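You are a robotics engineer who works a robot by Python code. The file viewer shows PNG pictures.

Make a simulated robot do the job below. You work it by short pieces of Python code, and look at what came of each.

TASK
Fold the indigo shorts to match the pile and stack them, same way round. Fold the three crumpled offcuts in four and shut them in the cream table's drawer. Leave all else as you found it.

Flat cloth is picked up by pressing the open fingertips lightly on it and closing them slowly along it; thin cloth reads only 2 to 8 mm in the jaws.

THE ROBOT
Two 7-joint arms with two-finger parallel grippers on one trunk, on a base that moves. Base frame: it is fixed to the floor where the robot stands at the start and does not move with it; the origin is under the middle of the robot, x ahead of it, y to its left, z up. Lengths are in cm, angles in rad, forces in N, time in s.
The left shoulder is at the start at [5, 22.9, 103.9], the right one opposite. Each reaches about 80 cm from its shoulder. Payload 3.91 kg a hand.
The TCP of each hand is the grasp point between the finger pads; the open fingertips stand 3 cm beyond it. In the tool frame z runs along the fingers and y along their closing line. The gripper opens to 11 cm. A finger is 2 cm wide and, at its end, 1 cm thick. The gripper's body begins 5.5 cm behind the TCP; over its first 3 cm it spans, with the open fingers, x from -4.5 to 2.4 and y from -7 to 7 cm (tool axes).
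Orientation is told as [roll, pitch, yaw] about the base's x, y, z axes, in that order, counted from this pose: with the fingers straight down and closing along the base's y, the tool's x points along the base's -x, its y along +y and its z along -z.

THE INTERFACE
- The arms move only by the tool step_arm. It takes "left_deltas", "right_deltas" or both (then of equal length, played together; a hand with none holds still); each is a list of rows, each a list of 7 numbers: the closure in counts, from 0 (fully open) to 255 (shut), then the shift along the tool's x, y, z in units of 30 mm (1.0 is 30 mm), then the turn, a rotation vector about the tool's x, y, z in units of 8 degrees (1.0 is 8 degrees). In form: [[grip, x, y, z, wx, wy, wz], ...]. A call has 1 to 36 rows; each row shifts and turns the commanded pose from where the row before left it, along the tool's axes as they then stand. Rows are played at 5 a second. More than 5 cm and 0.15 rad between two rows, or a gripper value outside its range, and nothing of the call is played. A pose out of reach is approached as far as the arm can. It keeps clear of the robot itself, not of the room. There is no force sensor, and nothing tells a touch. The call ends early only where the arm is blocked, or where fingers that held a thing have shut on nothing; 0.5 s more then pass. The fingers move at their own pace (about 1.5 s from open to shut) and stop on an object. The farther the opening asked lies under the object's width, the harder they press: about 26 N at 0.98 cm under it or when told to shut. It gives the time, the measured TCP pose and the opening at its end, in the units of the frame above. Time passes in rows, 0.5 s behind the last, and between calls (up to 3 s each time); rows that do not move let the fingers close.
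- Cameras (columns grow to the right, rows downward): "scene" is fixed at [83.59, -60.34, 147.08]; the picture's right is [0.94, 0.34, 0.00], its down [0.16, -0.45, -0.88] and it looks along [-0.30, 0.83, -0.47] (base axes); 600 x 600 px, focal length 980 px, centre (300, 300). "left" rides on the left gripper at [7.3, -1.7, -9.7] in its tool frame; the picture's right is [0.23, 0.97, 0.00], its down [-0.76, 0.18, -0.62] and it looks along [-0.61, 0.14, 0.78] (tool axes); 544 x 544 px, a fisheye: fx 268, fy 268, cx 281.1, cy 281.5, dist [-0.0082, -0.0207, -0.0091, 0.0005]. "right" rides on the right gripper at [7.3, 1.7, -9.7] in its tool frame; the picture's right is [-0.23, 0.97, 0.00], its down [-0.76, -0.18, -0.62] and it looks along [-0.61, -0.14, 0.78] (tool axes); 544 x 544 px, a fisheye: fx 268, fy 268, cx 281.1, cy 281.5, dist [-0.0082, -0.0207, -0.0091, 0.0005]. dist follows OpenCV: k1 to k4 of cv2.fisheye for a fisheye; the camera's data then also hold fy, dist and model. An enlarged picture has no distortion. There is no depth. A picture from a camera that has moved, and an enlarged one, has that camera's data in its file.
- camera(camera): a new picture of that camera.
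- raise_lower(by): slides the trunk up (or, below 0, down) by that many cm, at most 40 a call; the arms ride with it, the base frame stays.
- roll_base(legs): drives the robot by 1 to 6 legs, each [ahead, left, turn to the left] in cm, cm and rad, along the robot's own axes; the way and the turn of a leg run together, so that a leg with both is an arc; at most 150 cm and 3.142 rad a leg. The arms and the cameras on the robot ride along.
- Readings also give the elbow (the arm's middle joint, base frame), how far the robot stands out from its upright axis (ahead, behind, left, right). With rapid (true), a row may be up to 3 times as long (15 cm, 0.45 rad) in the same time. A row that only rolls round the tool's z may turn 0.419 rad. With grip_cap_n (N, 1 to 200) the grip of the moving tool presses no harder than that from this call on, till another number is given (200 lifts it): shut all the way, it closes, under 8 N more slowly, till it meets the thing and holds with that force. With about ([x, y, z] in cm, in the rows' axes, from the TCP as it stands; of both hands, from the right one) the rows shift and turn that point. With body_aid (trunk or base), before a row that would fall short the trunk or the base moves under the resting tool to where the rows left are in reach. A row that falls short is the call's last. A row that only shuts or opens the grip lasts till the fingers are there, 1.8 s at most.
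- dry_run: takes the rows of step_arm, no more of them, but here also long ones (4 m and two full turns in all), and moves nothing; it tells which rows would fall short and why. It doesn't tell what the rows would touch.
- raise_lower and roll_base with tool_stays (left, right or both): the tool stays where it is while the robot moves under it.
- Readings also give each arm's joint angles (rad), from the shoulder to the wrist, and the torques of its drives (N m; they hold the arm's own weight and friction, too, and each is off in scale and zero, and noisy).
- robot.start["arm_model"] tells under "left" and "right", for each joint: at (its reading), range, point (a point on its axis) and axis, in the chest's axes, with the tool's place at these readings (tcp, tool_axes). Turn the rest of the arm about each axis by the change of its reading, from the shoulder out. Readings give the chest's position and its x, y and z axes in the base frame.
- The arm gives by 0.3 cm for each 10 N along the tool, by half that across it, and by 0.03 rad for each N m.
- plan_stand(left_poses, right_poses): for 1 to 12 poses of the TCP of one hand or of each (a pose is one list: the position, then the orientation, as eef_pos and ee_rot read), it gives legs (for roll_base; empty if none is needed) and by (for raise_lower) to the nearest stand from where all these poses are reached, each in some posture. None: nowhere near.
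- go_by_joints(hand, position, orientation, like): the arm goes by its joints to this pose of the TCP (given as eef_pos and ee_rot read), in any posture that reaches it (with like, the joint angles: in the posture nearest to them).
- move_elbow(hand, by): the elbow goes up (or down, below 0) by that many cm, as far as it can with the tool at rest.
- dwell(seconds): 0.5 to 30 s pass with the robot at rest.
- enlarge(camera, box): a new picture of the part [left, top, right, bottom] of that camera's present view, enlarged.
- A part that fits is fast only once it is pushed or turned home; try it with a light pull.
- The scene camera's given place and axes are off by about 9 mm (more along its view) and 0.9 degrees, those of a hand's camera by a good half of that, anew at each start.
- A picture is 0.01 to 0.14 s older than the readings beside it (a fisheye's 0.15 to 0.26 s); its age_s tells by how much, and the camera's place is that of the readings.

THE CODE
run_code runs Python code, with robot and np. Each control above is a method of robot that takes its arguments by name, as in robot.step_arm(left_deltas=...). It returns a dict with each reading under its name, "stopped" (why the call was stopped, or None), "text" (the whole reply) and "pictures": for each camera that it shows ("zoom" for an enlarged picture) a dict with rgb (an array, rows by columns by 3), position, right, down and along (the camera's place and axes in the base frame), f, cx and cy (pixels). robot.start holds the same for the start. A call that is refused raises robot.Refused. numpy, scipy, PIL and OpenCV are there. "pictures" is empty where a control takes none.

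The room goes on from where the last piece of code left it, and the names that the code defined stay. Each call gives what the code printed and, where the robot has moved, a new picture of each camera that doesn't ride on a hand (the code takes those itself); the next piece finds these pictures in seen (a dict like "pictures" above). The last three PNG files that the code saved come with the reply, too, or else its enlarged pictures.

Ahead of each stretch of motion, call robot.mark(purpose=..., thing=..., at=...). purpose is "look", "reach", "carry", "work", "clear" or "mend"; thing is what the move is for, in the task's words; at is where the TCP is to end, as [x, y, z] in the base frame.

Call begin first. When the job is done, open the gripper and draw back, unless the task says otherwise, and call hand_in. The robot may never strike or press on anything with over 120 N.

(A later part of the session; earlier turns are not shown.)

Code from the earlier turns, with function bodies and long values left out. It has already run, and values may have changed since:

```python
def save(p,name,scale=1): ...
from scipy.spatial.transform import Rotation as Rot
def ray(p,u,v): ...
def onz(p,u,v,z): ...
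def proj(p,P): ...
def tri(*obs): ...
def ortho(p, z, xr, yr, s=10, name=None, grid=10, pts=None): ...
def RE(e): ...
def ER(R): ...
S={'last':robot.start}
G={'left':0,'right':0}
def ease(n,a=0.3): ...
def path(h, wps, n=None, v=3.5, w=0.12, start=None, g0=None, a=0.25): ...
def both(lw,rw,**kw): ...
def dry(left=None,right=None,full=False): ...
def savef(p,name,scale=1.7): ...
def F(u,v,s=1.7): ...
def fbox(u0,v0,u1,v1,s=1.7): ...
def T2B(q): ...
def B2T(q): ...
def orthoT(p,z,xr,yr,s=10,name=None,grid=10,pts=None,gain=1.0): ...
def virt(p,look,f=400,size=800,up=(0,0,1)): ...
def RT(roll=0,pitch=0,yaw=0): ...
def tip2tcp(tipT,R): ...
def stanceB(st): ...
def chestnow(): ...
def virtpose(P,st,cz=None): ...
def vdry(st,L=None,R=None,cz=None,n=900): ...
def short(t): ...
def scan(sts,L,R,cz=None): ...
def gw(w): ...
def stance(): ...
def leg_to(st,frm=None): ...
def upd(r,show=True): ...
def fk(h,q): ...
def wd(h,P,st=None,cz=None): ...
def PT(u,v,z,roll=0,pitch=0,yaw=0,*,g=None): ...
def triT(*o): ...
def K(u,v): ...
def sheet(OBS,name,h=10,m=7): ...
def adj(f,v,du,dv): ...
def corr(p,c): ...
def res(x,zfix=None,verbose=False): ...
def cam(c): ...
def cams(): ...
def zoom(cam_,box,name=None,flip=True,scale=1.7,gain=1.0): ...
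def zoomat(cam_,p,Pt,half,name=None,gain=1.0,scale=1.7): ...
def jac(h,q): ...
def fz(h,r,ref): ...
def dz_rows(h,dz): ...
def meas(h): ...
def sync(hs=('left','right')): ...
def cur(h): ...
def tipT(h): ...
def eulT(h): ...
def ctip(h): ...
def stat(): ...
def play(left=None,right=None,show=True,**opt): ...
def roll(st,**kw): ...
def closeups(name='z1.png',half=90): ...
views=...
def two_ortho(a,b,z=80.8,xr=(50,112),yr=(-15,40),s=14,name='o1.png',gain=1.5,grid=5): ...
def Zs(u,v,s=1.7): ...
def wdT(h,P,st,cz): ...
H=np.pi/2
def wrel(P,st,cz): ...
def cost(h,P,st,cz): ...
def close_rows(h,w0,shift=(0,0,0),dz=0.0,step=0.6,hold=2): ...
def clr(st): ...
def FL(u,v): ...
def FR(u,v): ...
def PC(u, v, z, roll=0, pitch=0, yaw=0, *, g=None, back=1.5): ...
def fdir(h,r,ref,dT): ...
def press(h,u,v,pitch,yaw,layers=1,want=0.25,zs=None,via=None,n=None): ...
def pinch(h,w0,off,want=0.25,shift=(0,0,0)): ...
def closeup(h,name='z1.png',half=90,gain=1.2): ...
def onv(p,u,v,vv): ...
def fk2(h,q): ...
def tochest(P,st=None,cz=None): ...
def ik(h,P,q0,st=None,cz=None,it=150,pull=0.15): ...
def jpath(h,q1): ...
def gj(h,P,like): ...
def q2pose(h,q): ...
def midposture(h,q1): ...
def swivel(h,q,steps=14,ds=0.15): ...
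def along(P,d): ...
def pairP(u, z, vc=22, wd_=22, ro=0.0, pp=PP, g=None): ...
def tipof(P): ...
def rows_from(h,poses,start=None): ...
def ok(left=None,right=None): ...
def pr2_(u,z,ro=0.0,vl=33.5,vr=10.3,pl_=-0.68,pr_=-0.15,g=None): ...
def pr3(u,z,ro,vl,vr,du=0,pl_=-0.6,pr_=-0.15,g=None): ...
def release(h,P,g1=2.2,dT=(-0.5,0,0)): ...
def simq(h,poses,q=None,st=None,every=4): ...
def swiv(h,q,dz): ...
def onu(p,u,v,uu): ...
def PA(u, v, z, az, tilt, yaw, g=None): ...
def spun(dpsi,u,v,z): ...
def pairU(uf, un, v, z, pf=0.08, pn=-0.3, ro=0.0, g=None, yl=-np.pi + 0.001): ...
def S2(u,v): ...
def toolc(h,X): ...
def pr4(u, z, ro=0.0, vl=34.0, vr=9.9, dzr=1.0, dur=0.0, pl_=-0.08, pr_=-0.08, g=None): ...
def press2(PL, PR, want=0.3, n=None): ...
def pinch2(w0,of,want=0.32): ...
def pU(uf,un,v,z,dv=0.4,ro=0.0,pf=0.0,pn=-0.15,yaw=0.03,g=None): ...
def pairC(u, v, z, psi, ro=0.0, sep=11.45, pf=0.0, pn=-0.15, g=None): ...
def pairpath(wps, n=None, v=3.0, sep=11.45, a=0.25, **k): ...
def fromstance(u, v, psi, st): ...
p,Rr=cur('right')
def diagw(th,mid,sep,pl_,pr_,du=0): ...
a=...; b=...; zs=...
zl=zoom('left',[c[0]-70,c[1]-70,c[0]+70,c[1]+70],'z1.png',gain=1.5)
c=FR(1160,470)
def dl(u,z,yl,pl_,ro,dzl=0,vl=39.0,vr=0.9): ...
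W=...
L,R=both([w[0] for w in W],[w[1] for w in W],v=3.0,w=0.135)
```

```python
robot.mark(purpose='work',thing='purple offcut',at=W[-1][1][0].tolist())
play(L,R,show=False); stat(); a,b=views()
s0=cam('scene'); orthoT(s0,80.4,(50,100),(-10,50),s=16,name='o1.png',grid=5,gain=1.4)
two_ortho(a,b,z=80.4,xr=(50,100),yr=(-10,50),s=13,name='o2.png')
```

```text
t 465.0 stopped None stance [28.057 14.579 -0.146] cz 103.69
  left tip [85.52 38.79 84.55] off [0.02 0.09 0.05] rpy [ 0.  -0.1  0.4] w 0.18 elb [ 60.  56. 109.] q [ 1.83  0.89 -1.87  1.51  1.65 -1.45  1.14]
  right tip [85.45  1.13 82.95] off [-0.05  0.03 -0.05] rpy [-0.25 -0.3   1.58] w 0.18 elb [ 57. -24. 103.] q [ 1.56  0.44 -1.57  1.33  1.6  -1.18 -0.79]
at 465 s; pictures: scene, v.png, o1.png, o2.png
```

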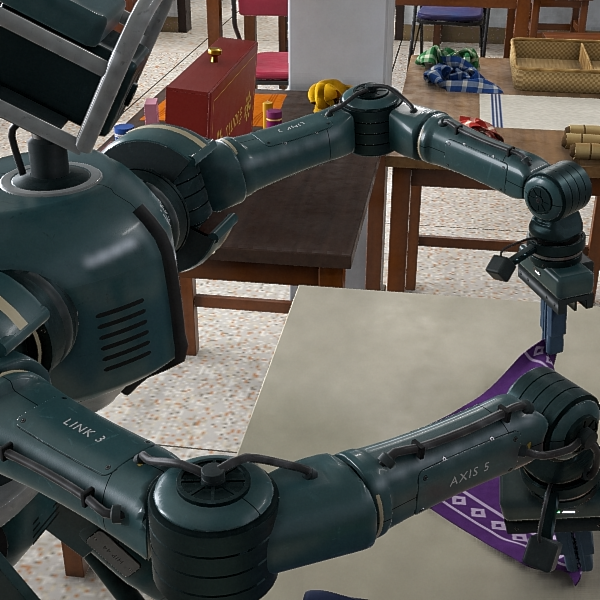

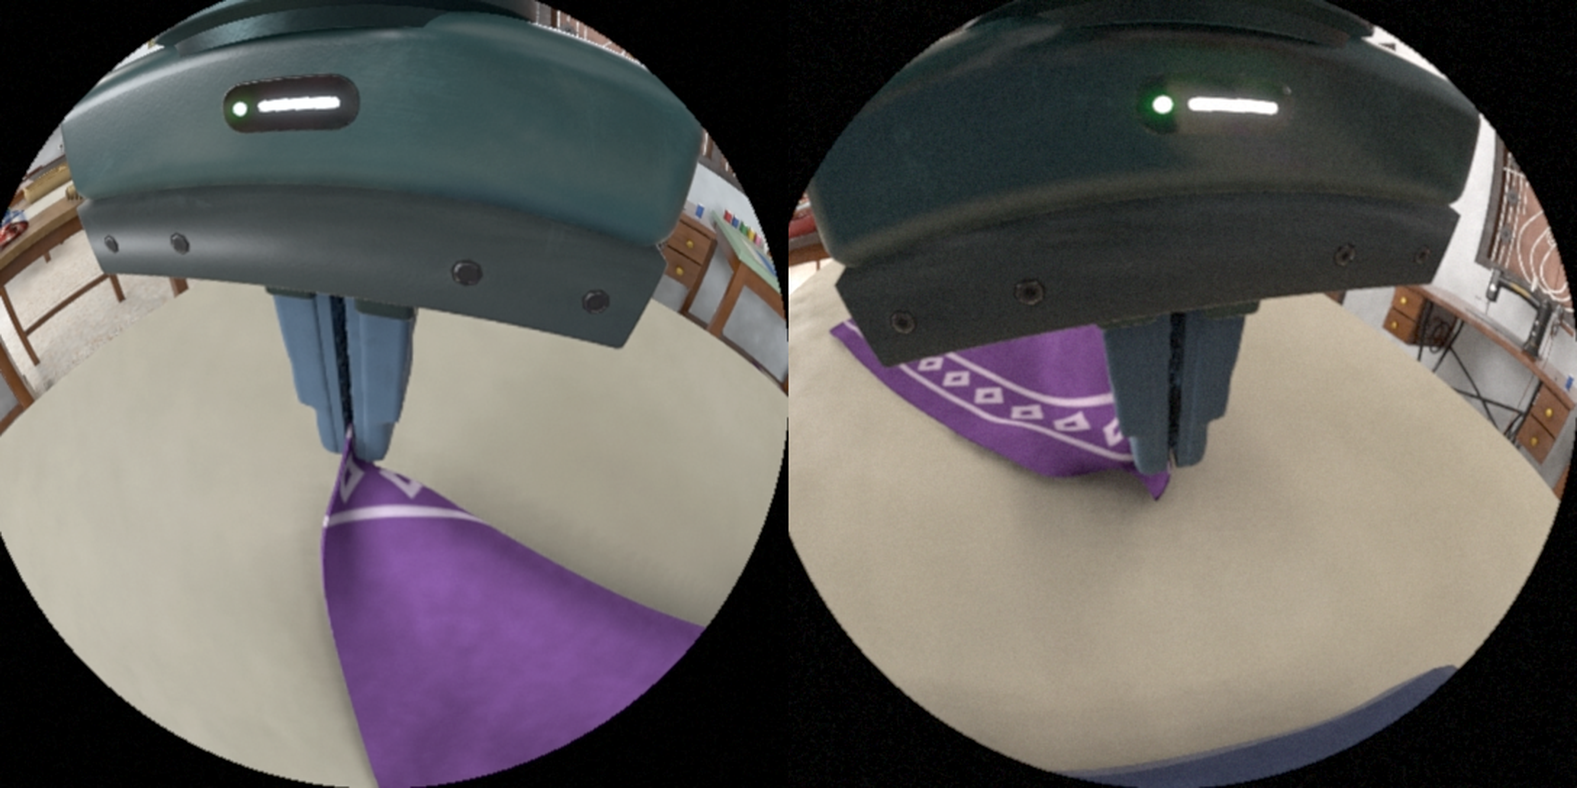

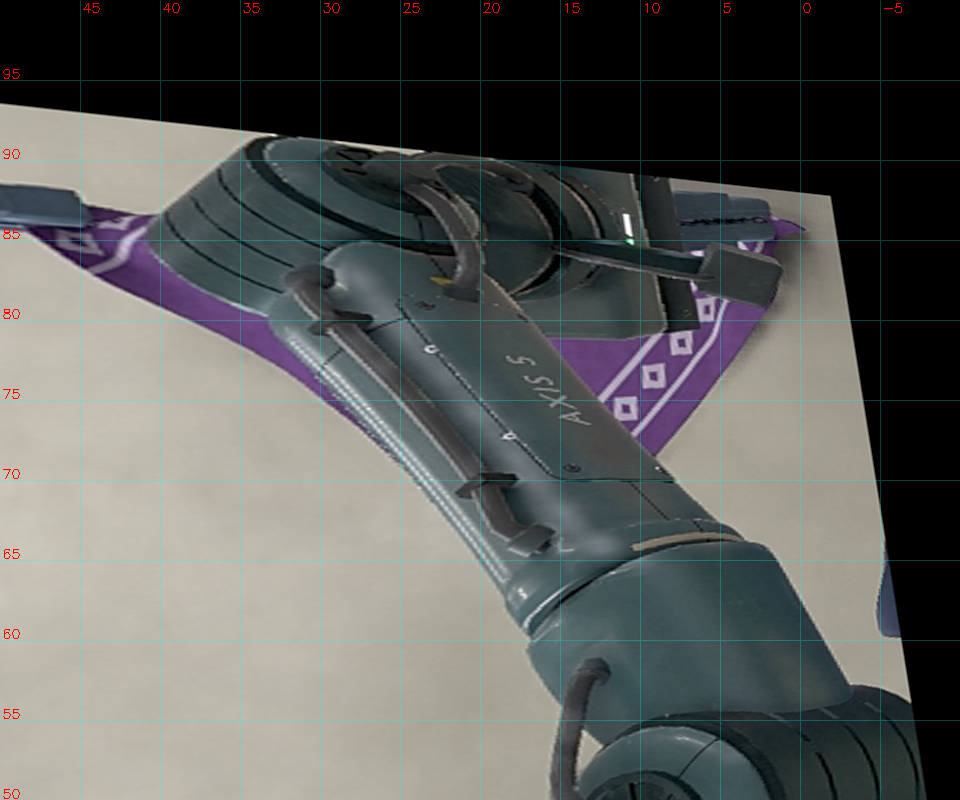

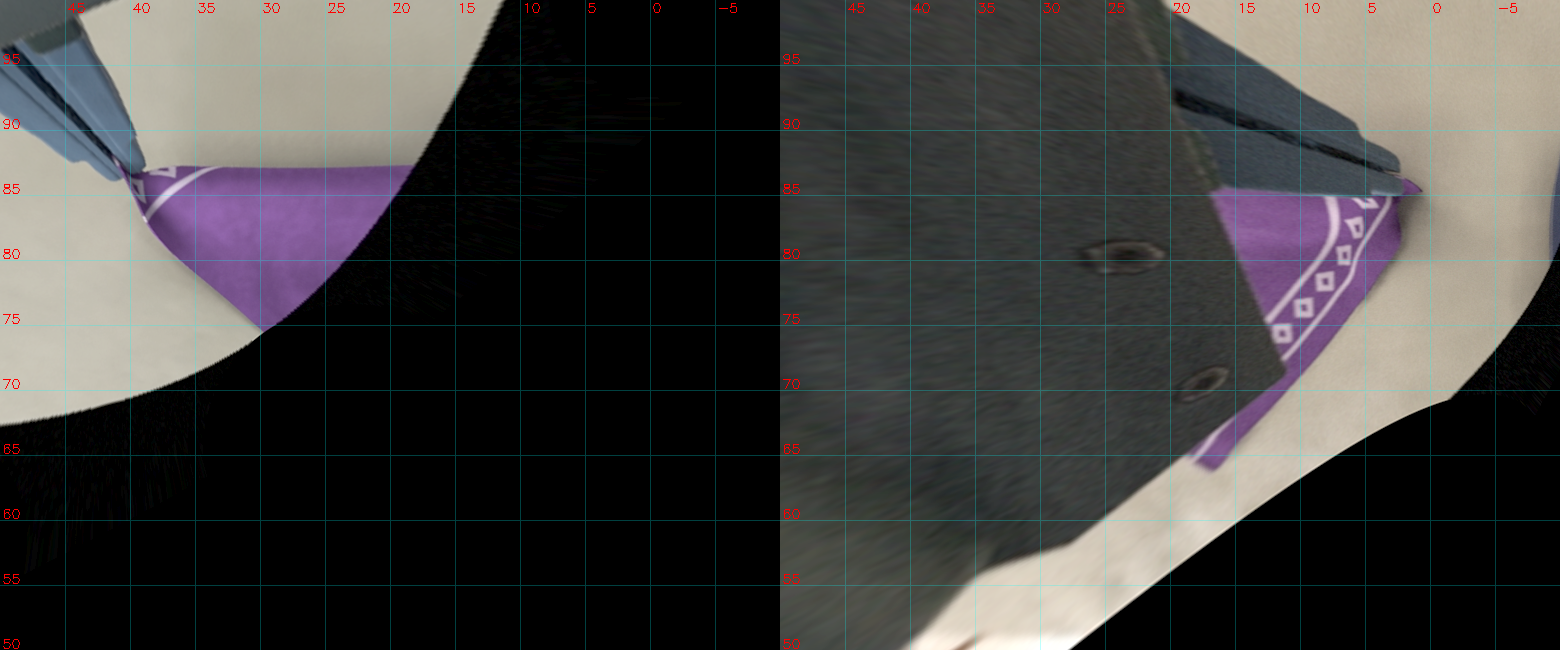

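```python
robot.mark(purpose='reach',thing='purple offcut',at=T2B([66.3,16.4,87]).tolist())
P0=(*cur('right'),None)
R=release('right',P0,dT=(0,-0.8,0.6))
R+=path('right',[PT(83,1.5,88,-0.18,-0.2,1.45,g=gw(3.0)),PT(72,11.5,88,-0.03,-0.05,1.05),PT(66.3,16.4,84.3,0,0,0.88)],v=3.2,start=R[-1][:2],g0=R[-1][2])
if ok(right=R):
    play(right=R,show=False); stat(); b=cam('right'); savef(b,'z1.png')
    orthoT(b,80.35,(56,80),(4,30),s=36,name='o1.png',grid=2,gain=1.3,pts=[(66.3,16.4)])
```

```text
every row is in reach
t 468.4 stopped None stance [28.067 14.577 -0.146] cz 103.63
  left tip [85.54 38.79 84.54] off [0.04 0.09 0.04] rpy [ 0.  -0.1  0.4] w 0.18 elb [ 60.  56. 108.] q [ 1.83  0.89 -1.87  1.51  1.65 -1.45  1.13]
  right tip [66.25 16.45 84.22] off [-0.05  0.05 -0.08] rpy [0.   0.   0.88] w 3.07 elb [ 60. -13. 108.] q [ 1.73  0.05 -1.65  1.64  1.73 -1.49  0.55]
at 468 s; pictures: scene, z1.png, o1.png
```

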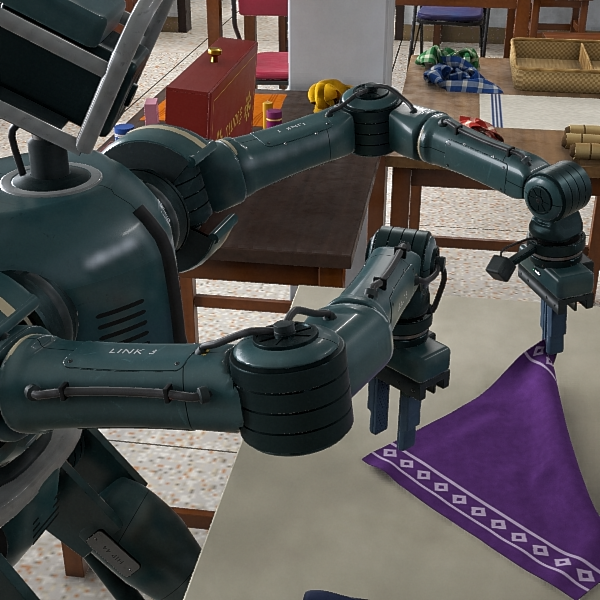

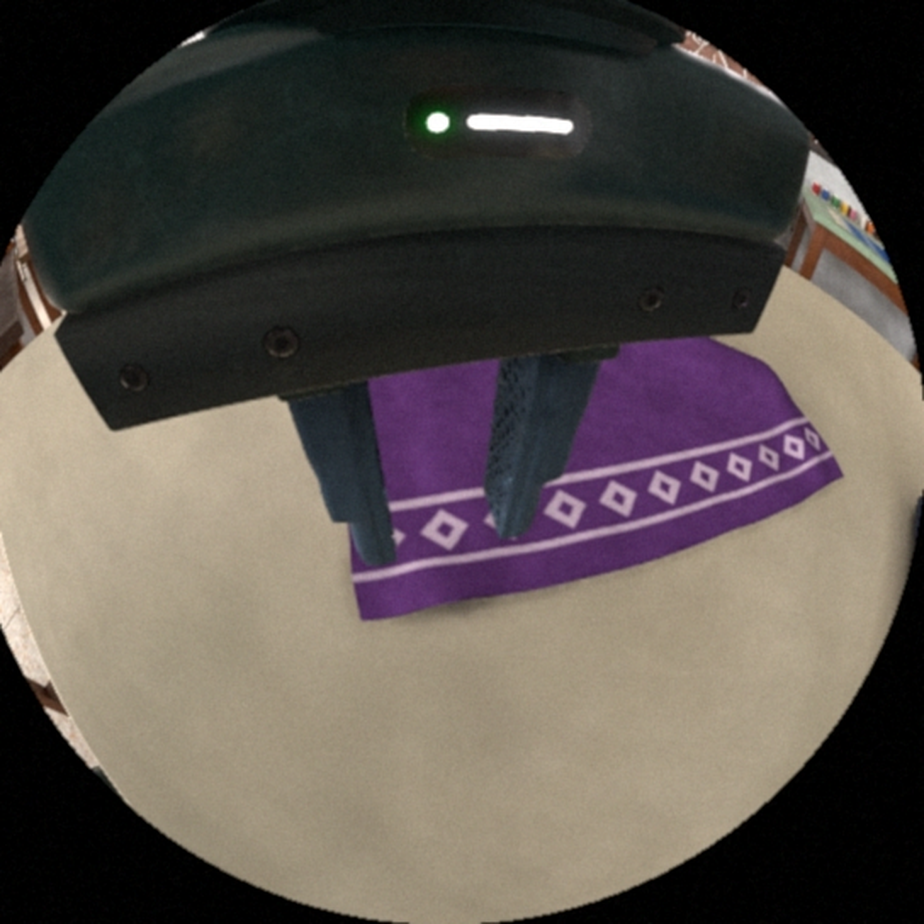

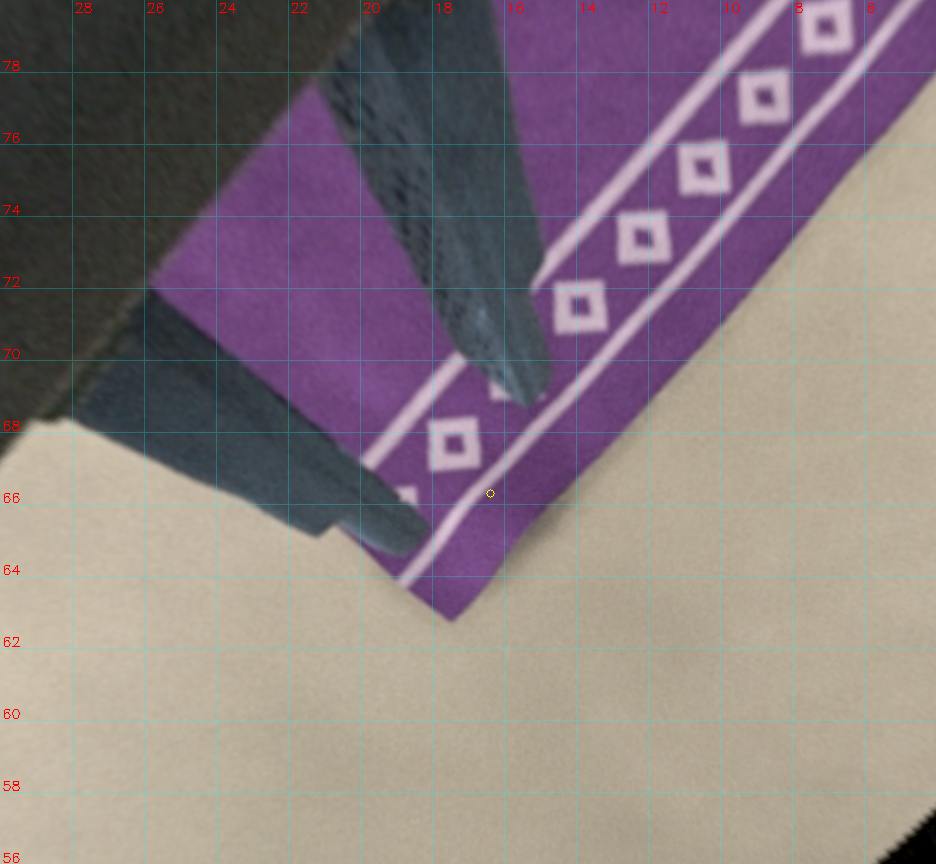

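```python
s0=cam('scene'); zs=zoom('scene',[350,330,600,600],None)
orthoT(zs,80.35,(55,95),(-5,48),s=20,name='o1.png',grid=5,gain=1.8)
Dp=B2T(onz(b,*F(361,620),80.35)); Cp=B2T(onz(b,*F(843,477),80.35)); print(Dp,Cp,np.linalg.norm(Dp-Cp),np.linalg.norm(Dp-tipT('left')))
zl=closeup('left','z1.png',half=70)
```

```text
[62.72301866 17.48874083 80.35      ] [83.94296385 -0.71991105 80.35      ] 27.961421233038525 31.48942306970138
at 468 s; pictures: o1.png, z1.png
```

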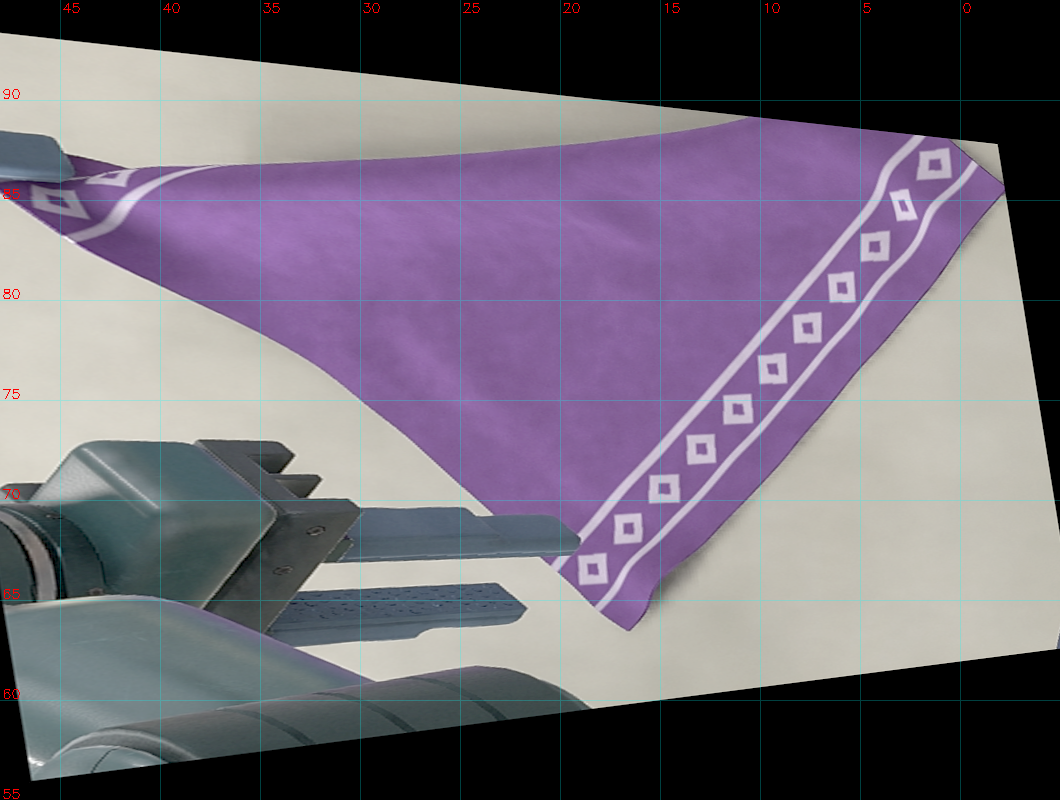

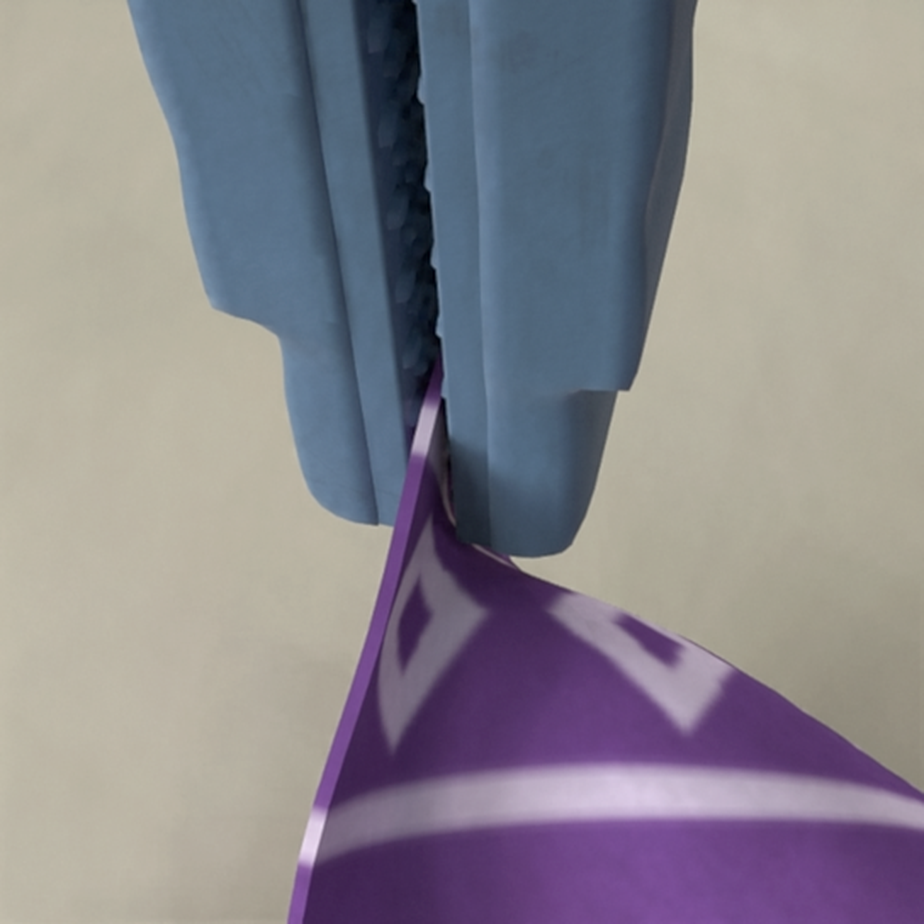

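```python
robot.mark(purpose='reach',thing='purple offcut',at=T2B([65.45,17.13,83.3]).tolist())
off=press('right',65.45,17.13,0.0,0.865)
if off is not False:
    pinch('right',3.0,off,want=0.25); stat(); closeup('right','z1.png',half=70)
```

```text
off 0.26 tip z 80.35
t 477.2 stopped None stance [28.024 14.565 -0.146] cz 103.67
  left tip [85.5  38.78 84.57] off [0.   0.08 0.07] rpy [ 0.  -0.1  0.4] w 0.18 elb [ 60.  56. 108.] q [ 1.83  0.89 -1.87  1.51  1.65 -1.45  1.13]
  right tip [65.38 17.19 80.35] off [-0.05  0.09  0.25] rpy [0.   0.   0.86] w 0.67 elb [ 60. -12. 107.] q [ 1.67  0.03 -1.71  1.65  1.66 -1.42  0.6 ]
t 477.2 stopped None stance [28.024 14.565 -0.146] cz 103.67
  left tip [85.5  38.78 84.57] off [0.   0.08 0.07] rpy [ 0.  -0.1  0.4] w 0.18 elb [ 60.  56. 108.] q [ 1.83  0.89 -1.87  1.51  1.65 -1.45  1.13]
  right tip [65.38 17.19 80.35] off [-0.05  0.09  0.25] rpy [0.   0.   0.86] w 0.67 elb [ 60. -12. 107.] q [ 1.67  0.03 -1.71  1.65  1.66 -1.42  0.6 ]
at 477 s; pictures: scene, z1.png
```

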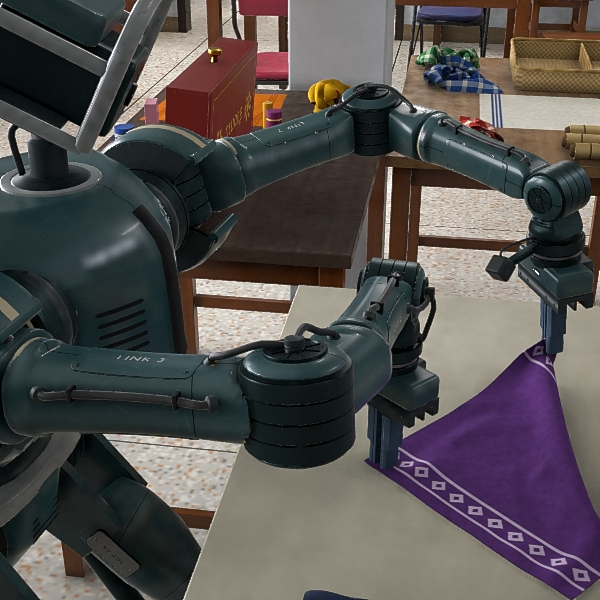

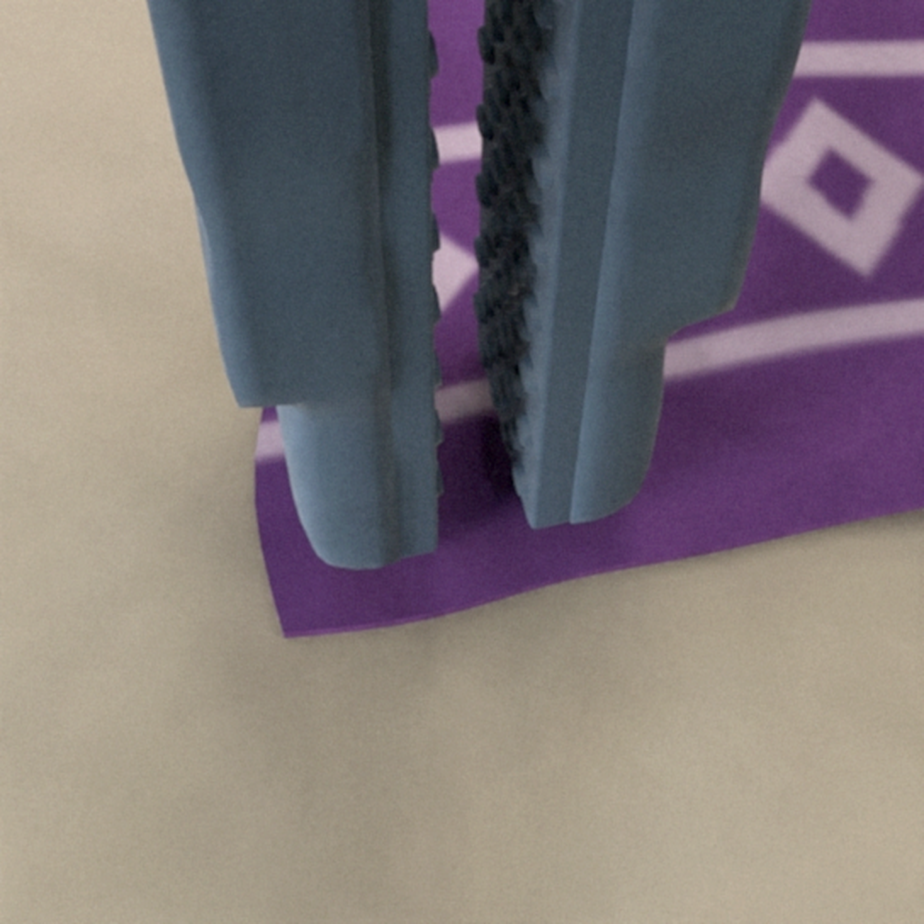

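```python
robot.mark(purpose='work',thing='purple offcut',at=T2B([65.4,17.1,86.5]).tolist())
R=path('right',[PT(65.45,17.13,83.0,0,0,0.87)],n=4)
play(right=R,show=False); stat(); closeup('right','z1.png',half=70)
```

```text
time: 478.1
left_eef_pos: [76.25, 54.3, 87.55]
left_ee_rot: [0.002, -0.101, 0.593]
left_grip_width: 0.18
left_joint angles: [1.834, 0.894, -1.873, 1.506, 1.648, -1.447, 1.134]
left_joint torques: [16.79, -1.68, 5.62, -1.86, -0.05, -0.17, 0.07]
left_elbow: [47.89, 66.73, 108.48]
right_eef_pos: [60.85, 29.41, 85.26]
right_ee_rot: [0.002, 0.002, 1.065]
right_grip_width: 0.0
right_joint angles: [1.7, 0.031, -1.681, 1.656, 1.695, -1.456, 0.592]
right_joint torques: [15.15, 2.42, 6.34, -0.59, 0.02, 0.12, 0.16]
right_elbow: [61.49, -0.5, 107.5]
right joints allow a turn about the tool's z of: [2.443,
t 478.1 stopped stopped in row 3 (right hand): the held thing left the tool; the commanded pose is now the measured one stance [28.055 14.569 -0.146] cz 103.67
  left tip [85.53 38.79 84.57] off [0.03 0.09 0.07] rpy [ 0.  -0.1  0.4] w 0.18 elb [ 60.  56. 108.] q [ 1.83  0.89 -1.87  1.51  1.65 -1.45  1.13]
  right tip [65.35 17.19 82.26] off [0. 0. 0.] rpy [0.   0.   0.87] w 0.0 elb [ 60. -12. 108.] q [ 1.7   0.03 -1.68  1.66  1.7  -1.46  0.59]
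at 478 s; pictures: scene, z1.png
```

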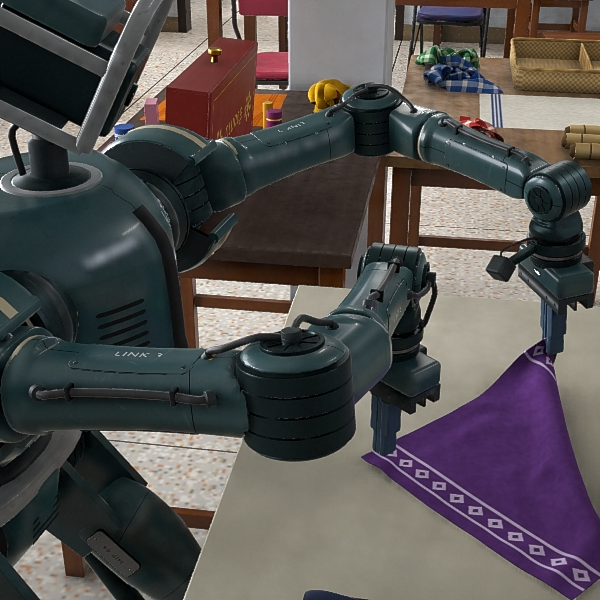

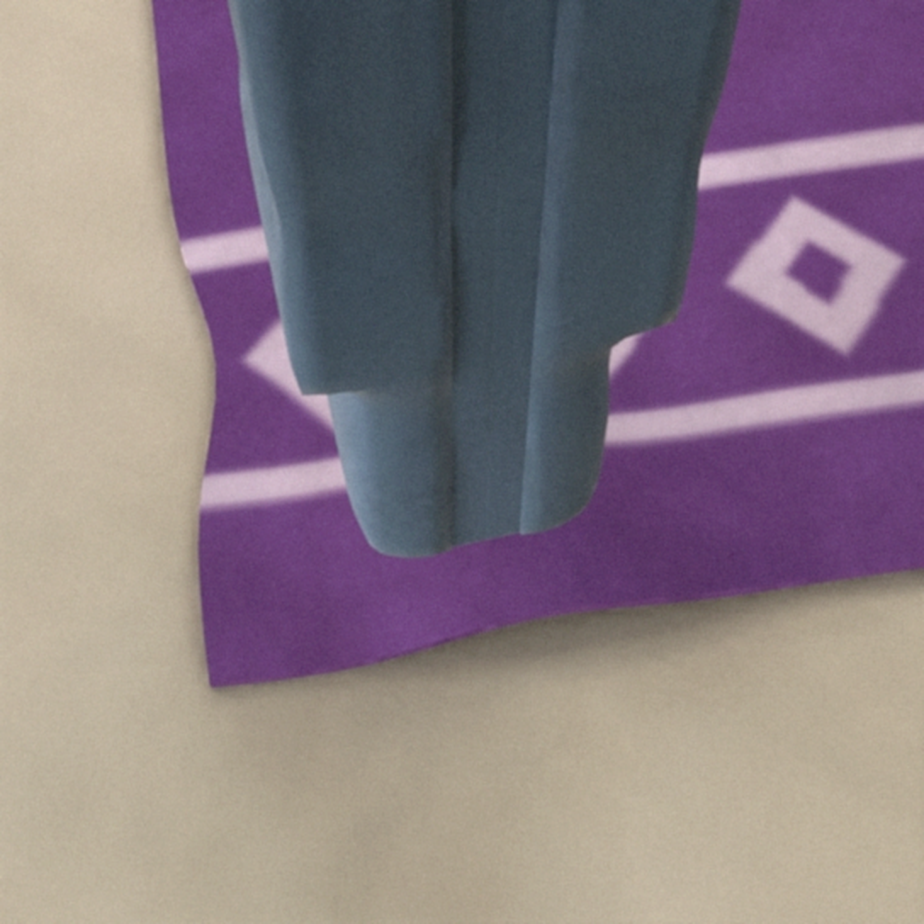

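```python
zr=closeup('right',None,half=70)
Dp=B2T(onz(zr,*F(211,686),80.35)); print(Dp, [B2T(onz(zr,*F(*p_),80.35)).round(2) for p_ in((200,545),(215,375),(183,250),(160,100),(380,660),(530,620),(920,570))])
az=0.865; el=np.array([np.cos(az),np.sin(az)]); eb=np.array([np.sin(az),-np.cos(az)])
c=Dp[:2]+1.45*el+3.6*eb; print(c)
robot.mark(purpose='mend',thing='purple offcut',at=T2B([c[0],c[1],83.3]).tolist())
G['right']=gw(4.6)
p,Rr=cur('right'); 
off=press('right',c[0],c[1],0.0,az,want=0.2,via=[PT(c[0]-0.4,c[1]+0.3,82.4,0,0,az,g=gw(4.6))],n=5)
stat(); closeup('right','z1.png',half=90)
```

```text
[62.80539992 18.0447735  80.35      ] [array([63.75, 19.05, 80.35]), array([65.21, 20.19, 80.35]), array([66.16, 21.52, 80.35]), array([67.57, 23.19, 80.35]), array([63.9 , 16.98, 80.35]), array([65.02, 16.12, 80.35]), array([67.62, 13.46, 80.35])]
[66.48587104 16.81325722]
off 0.22 tip z 80.36
t 479.9 stopped None stance [28.022 14.555 -0.146] cz 103.69
  left tip [85.5  38.77 84.58] off [-0.    0.07  0.08] rpy [ 0.  -0.1  0.4] w 0.18 elb [ 60.  56. 109.] q [ 1.83  0.89 -1.87  1.51  1.65 -1.45  1.13]
  right tip [66.52 16.78 80.36] off [ 0.03 -0.04  0.22] rpy [0.   0.   0.86] w 4.59 elb [ 60. -12. 106.] q [ 1.66  0.03 -1.71  1.62  1.66 -1.44  0.57]
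at 480 s; pictures: scene, z1.png
```

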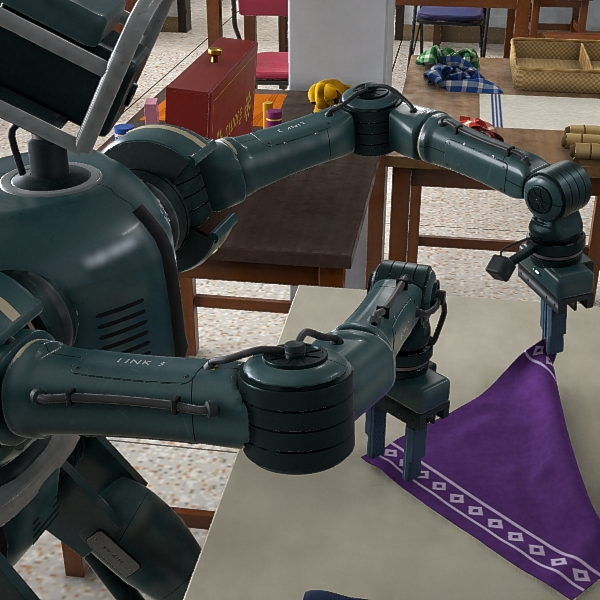

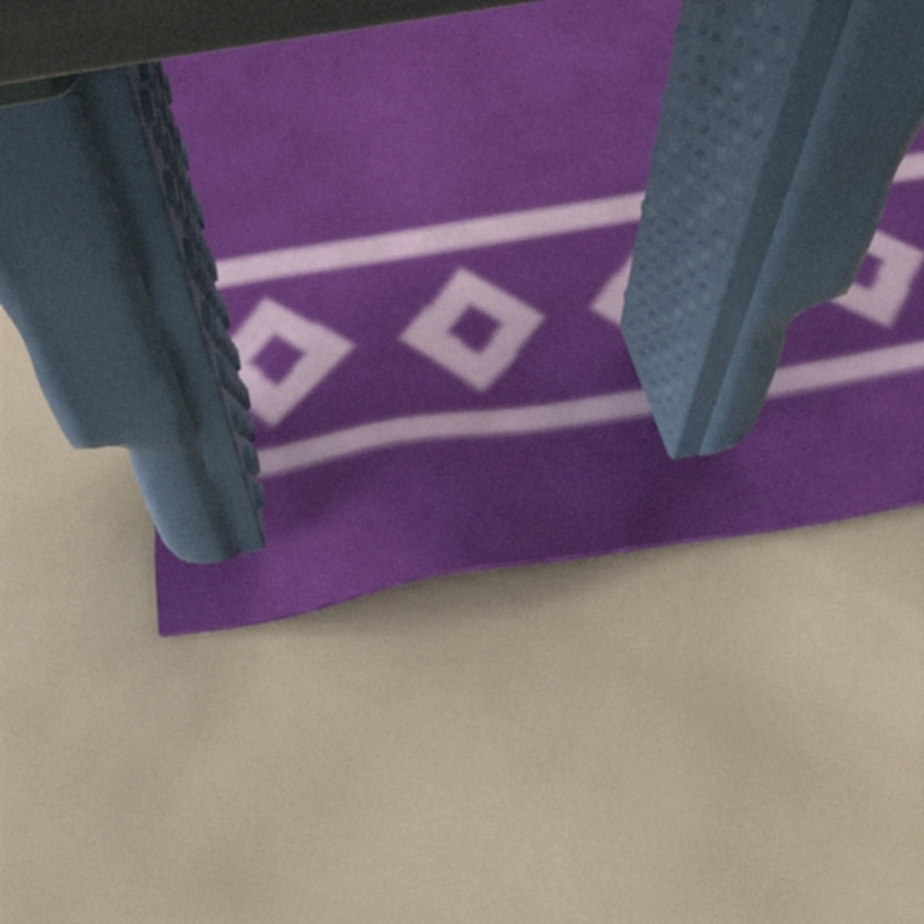

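```python
pinch('right',4.6,off,want=0.25); closeup('right','z1.png',half=70)
```

```text
t 488.3 stopped None stance [28.026 14.575 -0.146] cz 103.67
  left tip [85.49 38.78 84.55] off [-0.01  0.08  0.05] rpy [ 0.  -0.1  0.4] w 0.18 elb [ 60.  56. 109.] q [ 1.83  0.89 -1.87  1.51  1.65 -1.45  1.13]
  right tip [66.47 16.88 80.37] off [-0.02  0.06  0.26] rpy [ 0.   -0.01  0.87] w 0.67 elb [ 60. -13. 106.] q [ 1.66  0.04 -1.7   1.63  1.65 -1.43  0.56]
at 488 s; pictures: scene, z1.png
```

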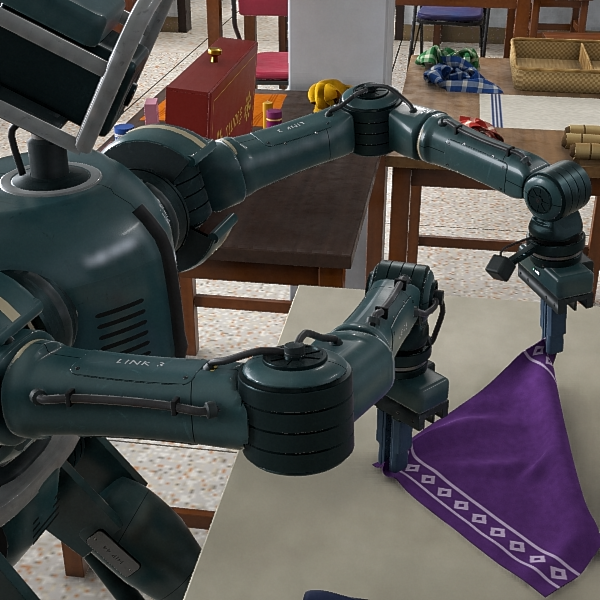

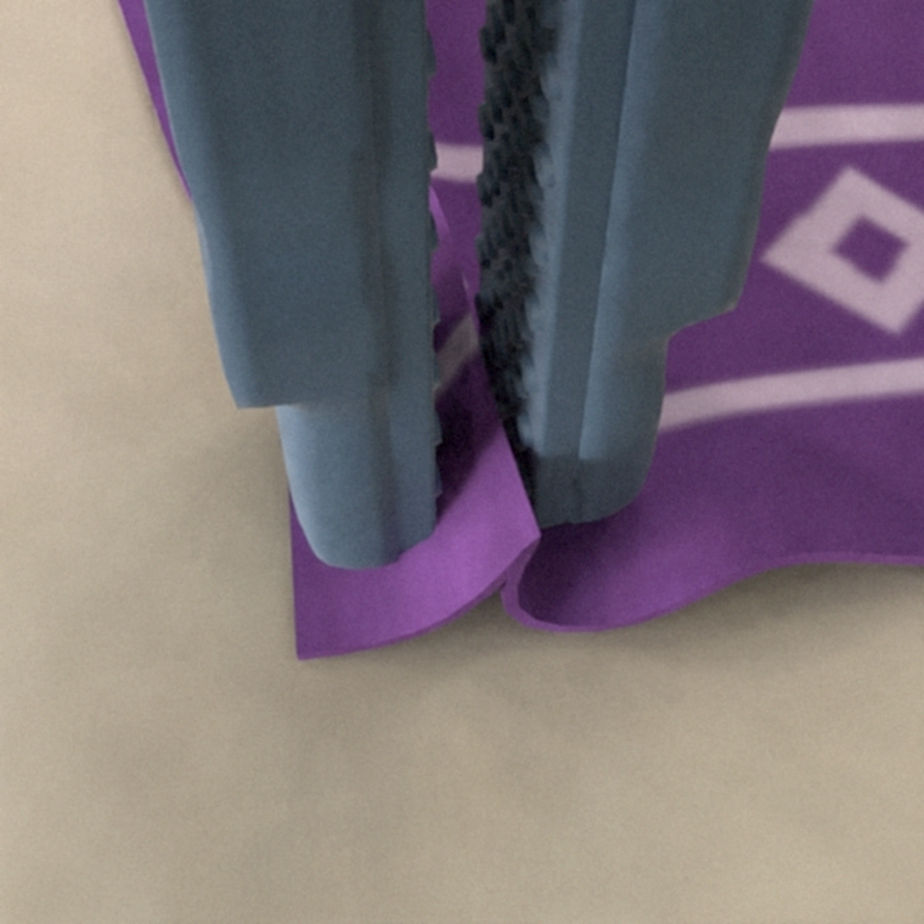

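```python
robot.mark(purpose='work',thing='purple offcut',at=T2B([61,5,111]).tolist())
def prL(u,z,ro=0.0,vl=35.0,sep=29.9,dzr=-3.5,dur=0.0,pl_=0.12,pr_=-0.05,g=None,yaw=H):
    return PT(u,vl,z,ro,pl_,yaw,g=g),PT(u+dur,vl-sep,z+dzr,ro,pr_,H,g=g)
p,Rr=cur('right')
R0=[(p+[0,0,0.3],Rr,255.0),(p+[0,0,0.45],Rr,255.0),(p+[0,0,0.6],Rr,255.0),(p+[0,0,0.9],Rr,255.0)]
L0=[(*cur('left'),255.0)]*4
E=prL(61,112,-0.25)
Lw=[PT(82.5,39,90,0,-0.03,0.7),PT(73,38,101,-0.08,0.06,1.15),E[0]]
Rw=[PT(66.2,14.7,86.3,0,0,0.97),PT(63.7,10.2,97.5,-0.08,-0.02,1.25),E[1]]
n=18
L=L0+path('left',Lw,n=n); R=R0+path('right',Rw,n=n,start=R0[-1][:2],g0=255.0)
print([round(float(np.linalg.norm(tipof(l)-tipof(r))),1) for l,r in zip(L,R)])
ok(L,R); q=simq('left',L); q=simq('right',R)
```

```text
Traceback (most recent call last):
  File "code195", line 3, in prL
    return PT(u,vl,z,ro,pl_,yaw,g=g),PT(u+dur,vl-sep,z+dzr,ro,pr_,H,g=g)
           ~~^^^^^^^^^^^^^^^^^^^^^^^
  File "code16", line 3, in PT
    R=RT(roll,pitch,yaw); return (tip2tcp([u,v,z],R),R,g)
  File "code11", line 4, in RT
    def RT(roll=0,pitch=0,yaw=0): return Rot.from_euler('z',TH)*RE([roll,pitch,yaw])   # table axes
                                                                ~~^^^^^^^^^^^^^^^^^^
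  File "code5", line 5, in RE
    def RE(e): return Rot.from_euler('xyz',e)*R0
                      ~~~~~~~~~~~~~~~~~~~~~~~^~~
TypeError: Argument 'other' has incorrect type (expected scipy.spatial.transform._rotation.Rotation, got list)
at 488 s; pictures: none, as the robot has not moved
```

```python
R0=Rot.from_matrix(np.diag([-1.,1,-1]))
import types
used=set()
for k_,f_ in list(globals().items()):
    if isinstance(f_,types.FunctionType) and f_.__code__.co_filename.startswith('code'):
        used|={x for x in f_.__code__.co_names if x in globals() and not callable(globals()[x]) and not isinstance(globals()[x],types.ModuleType)}
print(sorted(used))
print(eulT('right'),tipT('right'))
p,Rr=cur('right')
Ra=[(p+[0,0,dz],Rr,255.0) for dz in(0.3,0.45,0.6,0.9)]
La=[(*cur('left'),255.0)]*4
E=prL(61,112,-0.25)
Lw=[PT(82.5,39,90,0,-0.03,0.7),PT(73,38,101,-0.08,0.06,1.15),E[0]]
Rw=[PT(66.2,14.7,86.3,0,0,0.97),PT(63.7,10.2,97.5,-0.08,-0.02,1.25),E[1]]
L=La+path('left',Lw,n=18); R=Ra+path('right',Rw,n=18,start=Ra[-1][:2],g0=255.0)
print([round(float(np.linalg.norm(tipof(l)-tipof(r))),1) for l,r in zip(L,R)])
ok(L,R); q=simq('left',L); q=simq('right',R)
```

```text
['AM', 'CAL', 'CMD', 'FING', 'G', 'H', 'OBS', 'R0', 'S', 'TH', 'V', 'ZTAB', 'names', 'of', 'r_', 'robot', 'vn', 'x']
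[ 0.002 -0.007  0.87 ] [66.46594254 16.87616604 80.3700795 ]
[29.3, 29.3, 29.2, 29.2, 29.3, 29.3, 29.5, 29.6, 29.8, 29.8, 29.8, 29.6, 29.5, 29.4, 29.5, 29.5, 29.6, 29.7, 29.9, 30.0, 30.0, 30.1]
every row is in reach
0 [ 1.83  0.89 -1.87  1.5   1.65 -1.45  1.14] [25. 46.  5.]
4 [ 1.84  0.89 -1.87  1.51  1.66 -1.46  1.16] [25. 46.  5.]
8 [ 1.94  0.93 -1.84  1.54  1.76 -1.6   1.43] [24. 47.  7.]
12 [ 2.14  1.07 -1.76  1.76  1.91 -1.75  1.91] [19. 49.  9.]
16 [ 2.37  1.14 -1.66  1.96  2.08 -1.85  2.42] [15. 50. 10.]
20 [ 2.55  1.11 -1.58  2.04  2.23 -1.91  2.8 ] [14. 50. 13.]
21 [ 2.57  1.11 -1.57  2.04  2.24 -1.91  2.83] [13. 50. 13.]
0 [ 1.66  0.03 -1.7   1.62  1.66 -1.44  0.57] [ 36. -22.   3.]
4 [ 1.68  0.04 -1.69  1.63  1.67 -1.45  0.55] [ 36. -22.   3.]
8 [ 1.77  0.12 -1.6   1.69  1.76 -1.54  0.43] [ 35. -25.   6.]
12 [ 1.89  0.23 -1.47  1.8   1.85 -1.66  0.26] [ 34. -28.  10.]
16 [ 2.01  0.34 -1.33  1.87  1.93 -1.76  0.06] [ 32. -31.  13.]
20 [ 2.08  0.43 -1.22  1.89  1.98 -1.84 -0.11] [ 30. -34.  15.]
21 [ 2.09  0.44 -1.21  1.89  1.98 -1.84 -0.13] [ 30. -34.  15.]
at 488 s; pictures: scene
```

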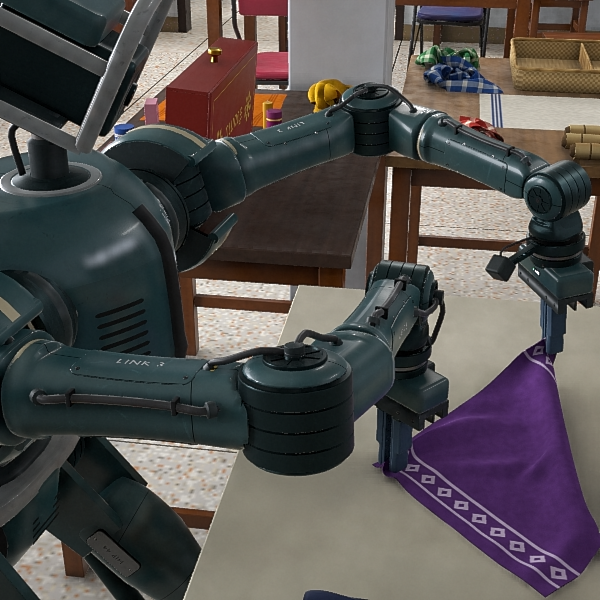

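```python
play(L,R,show=False); stat(); a,b=views()
s0=cam('scene'); zs=zoomat('scene',s0,[62,20,98],150,'z2.png',gain=1.4)
```

```text
t 493.2 stopped None stance [28.065 14.567 -0.146] cz 103.61
  left tip [ 60.98  35.05 112.05] off [-0.02  0.05  0.05] rpy [-0.25  0.12  1.57] w 0.18 elb [ 49.  62. 117.] q [ 2.54  1.11 -1.54  2.04  2.24 -1.92  2.83]
  right tip [ 61.05   5.06 108.51] off [ 0.05 -0.04  0.01] rpy [-0.25 -0.05  1.57] w 0.26 elb [ 51. -24. 120.] q [ 2.14  0.45 -1.28  1.89  2.02 -1.79 -0.15]
at 495 s; pictures: scene, v.png, z2.png
```

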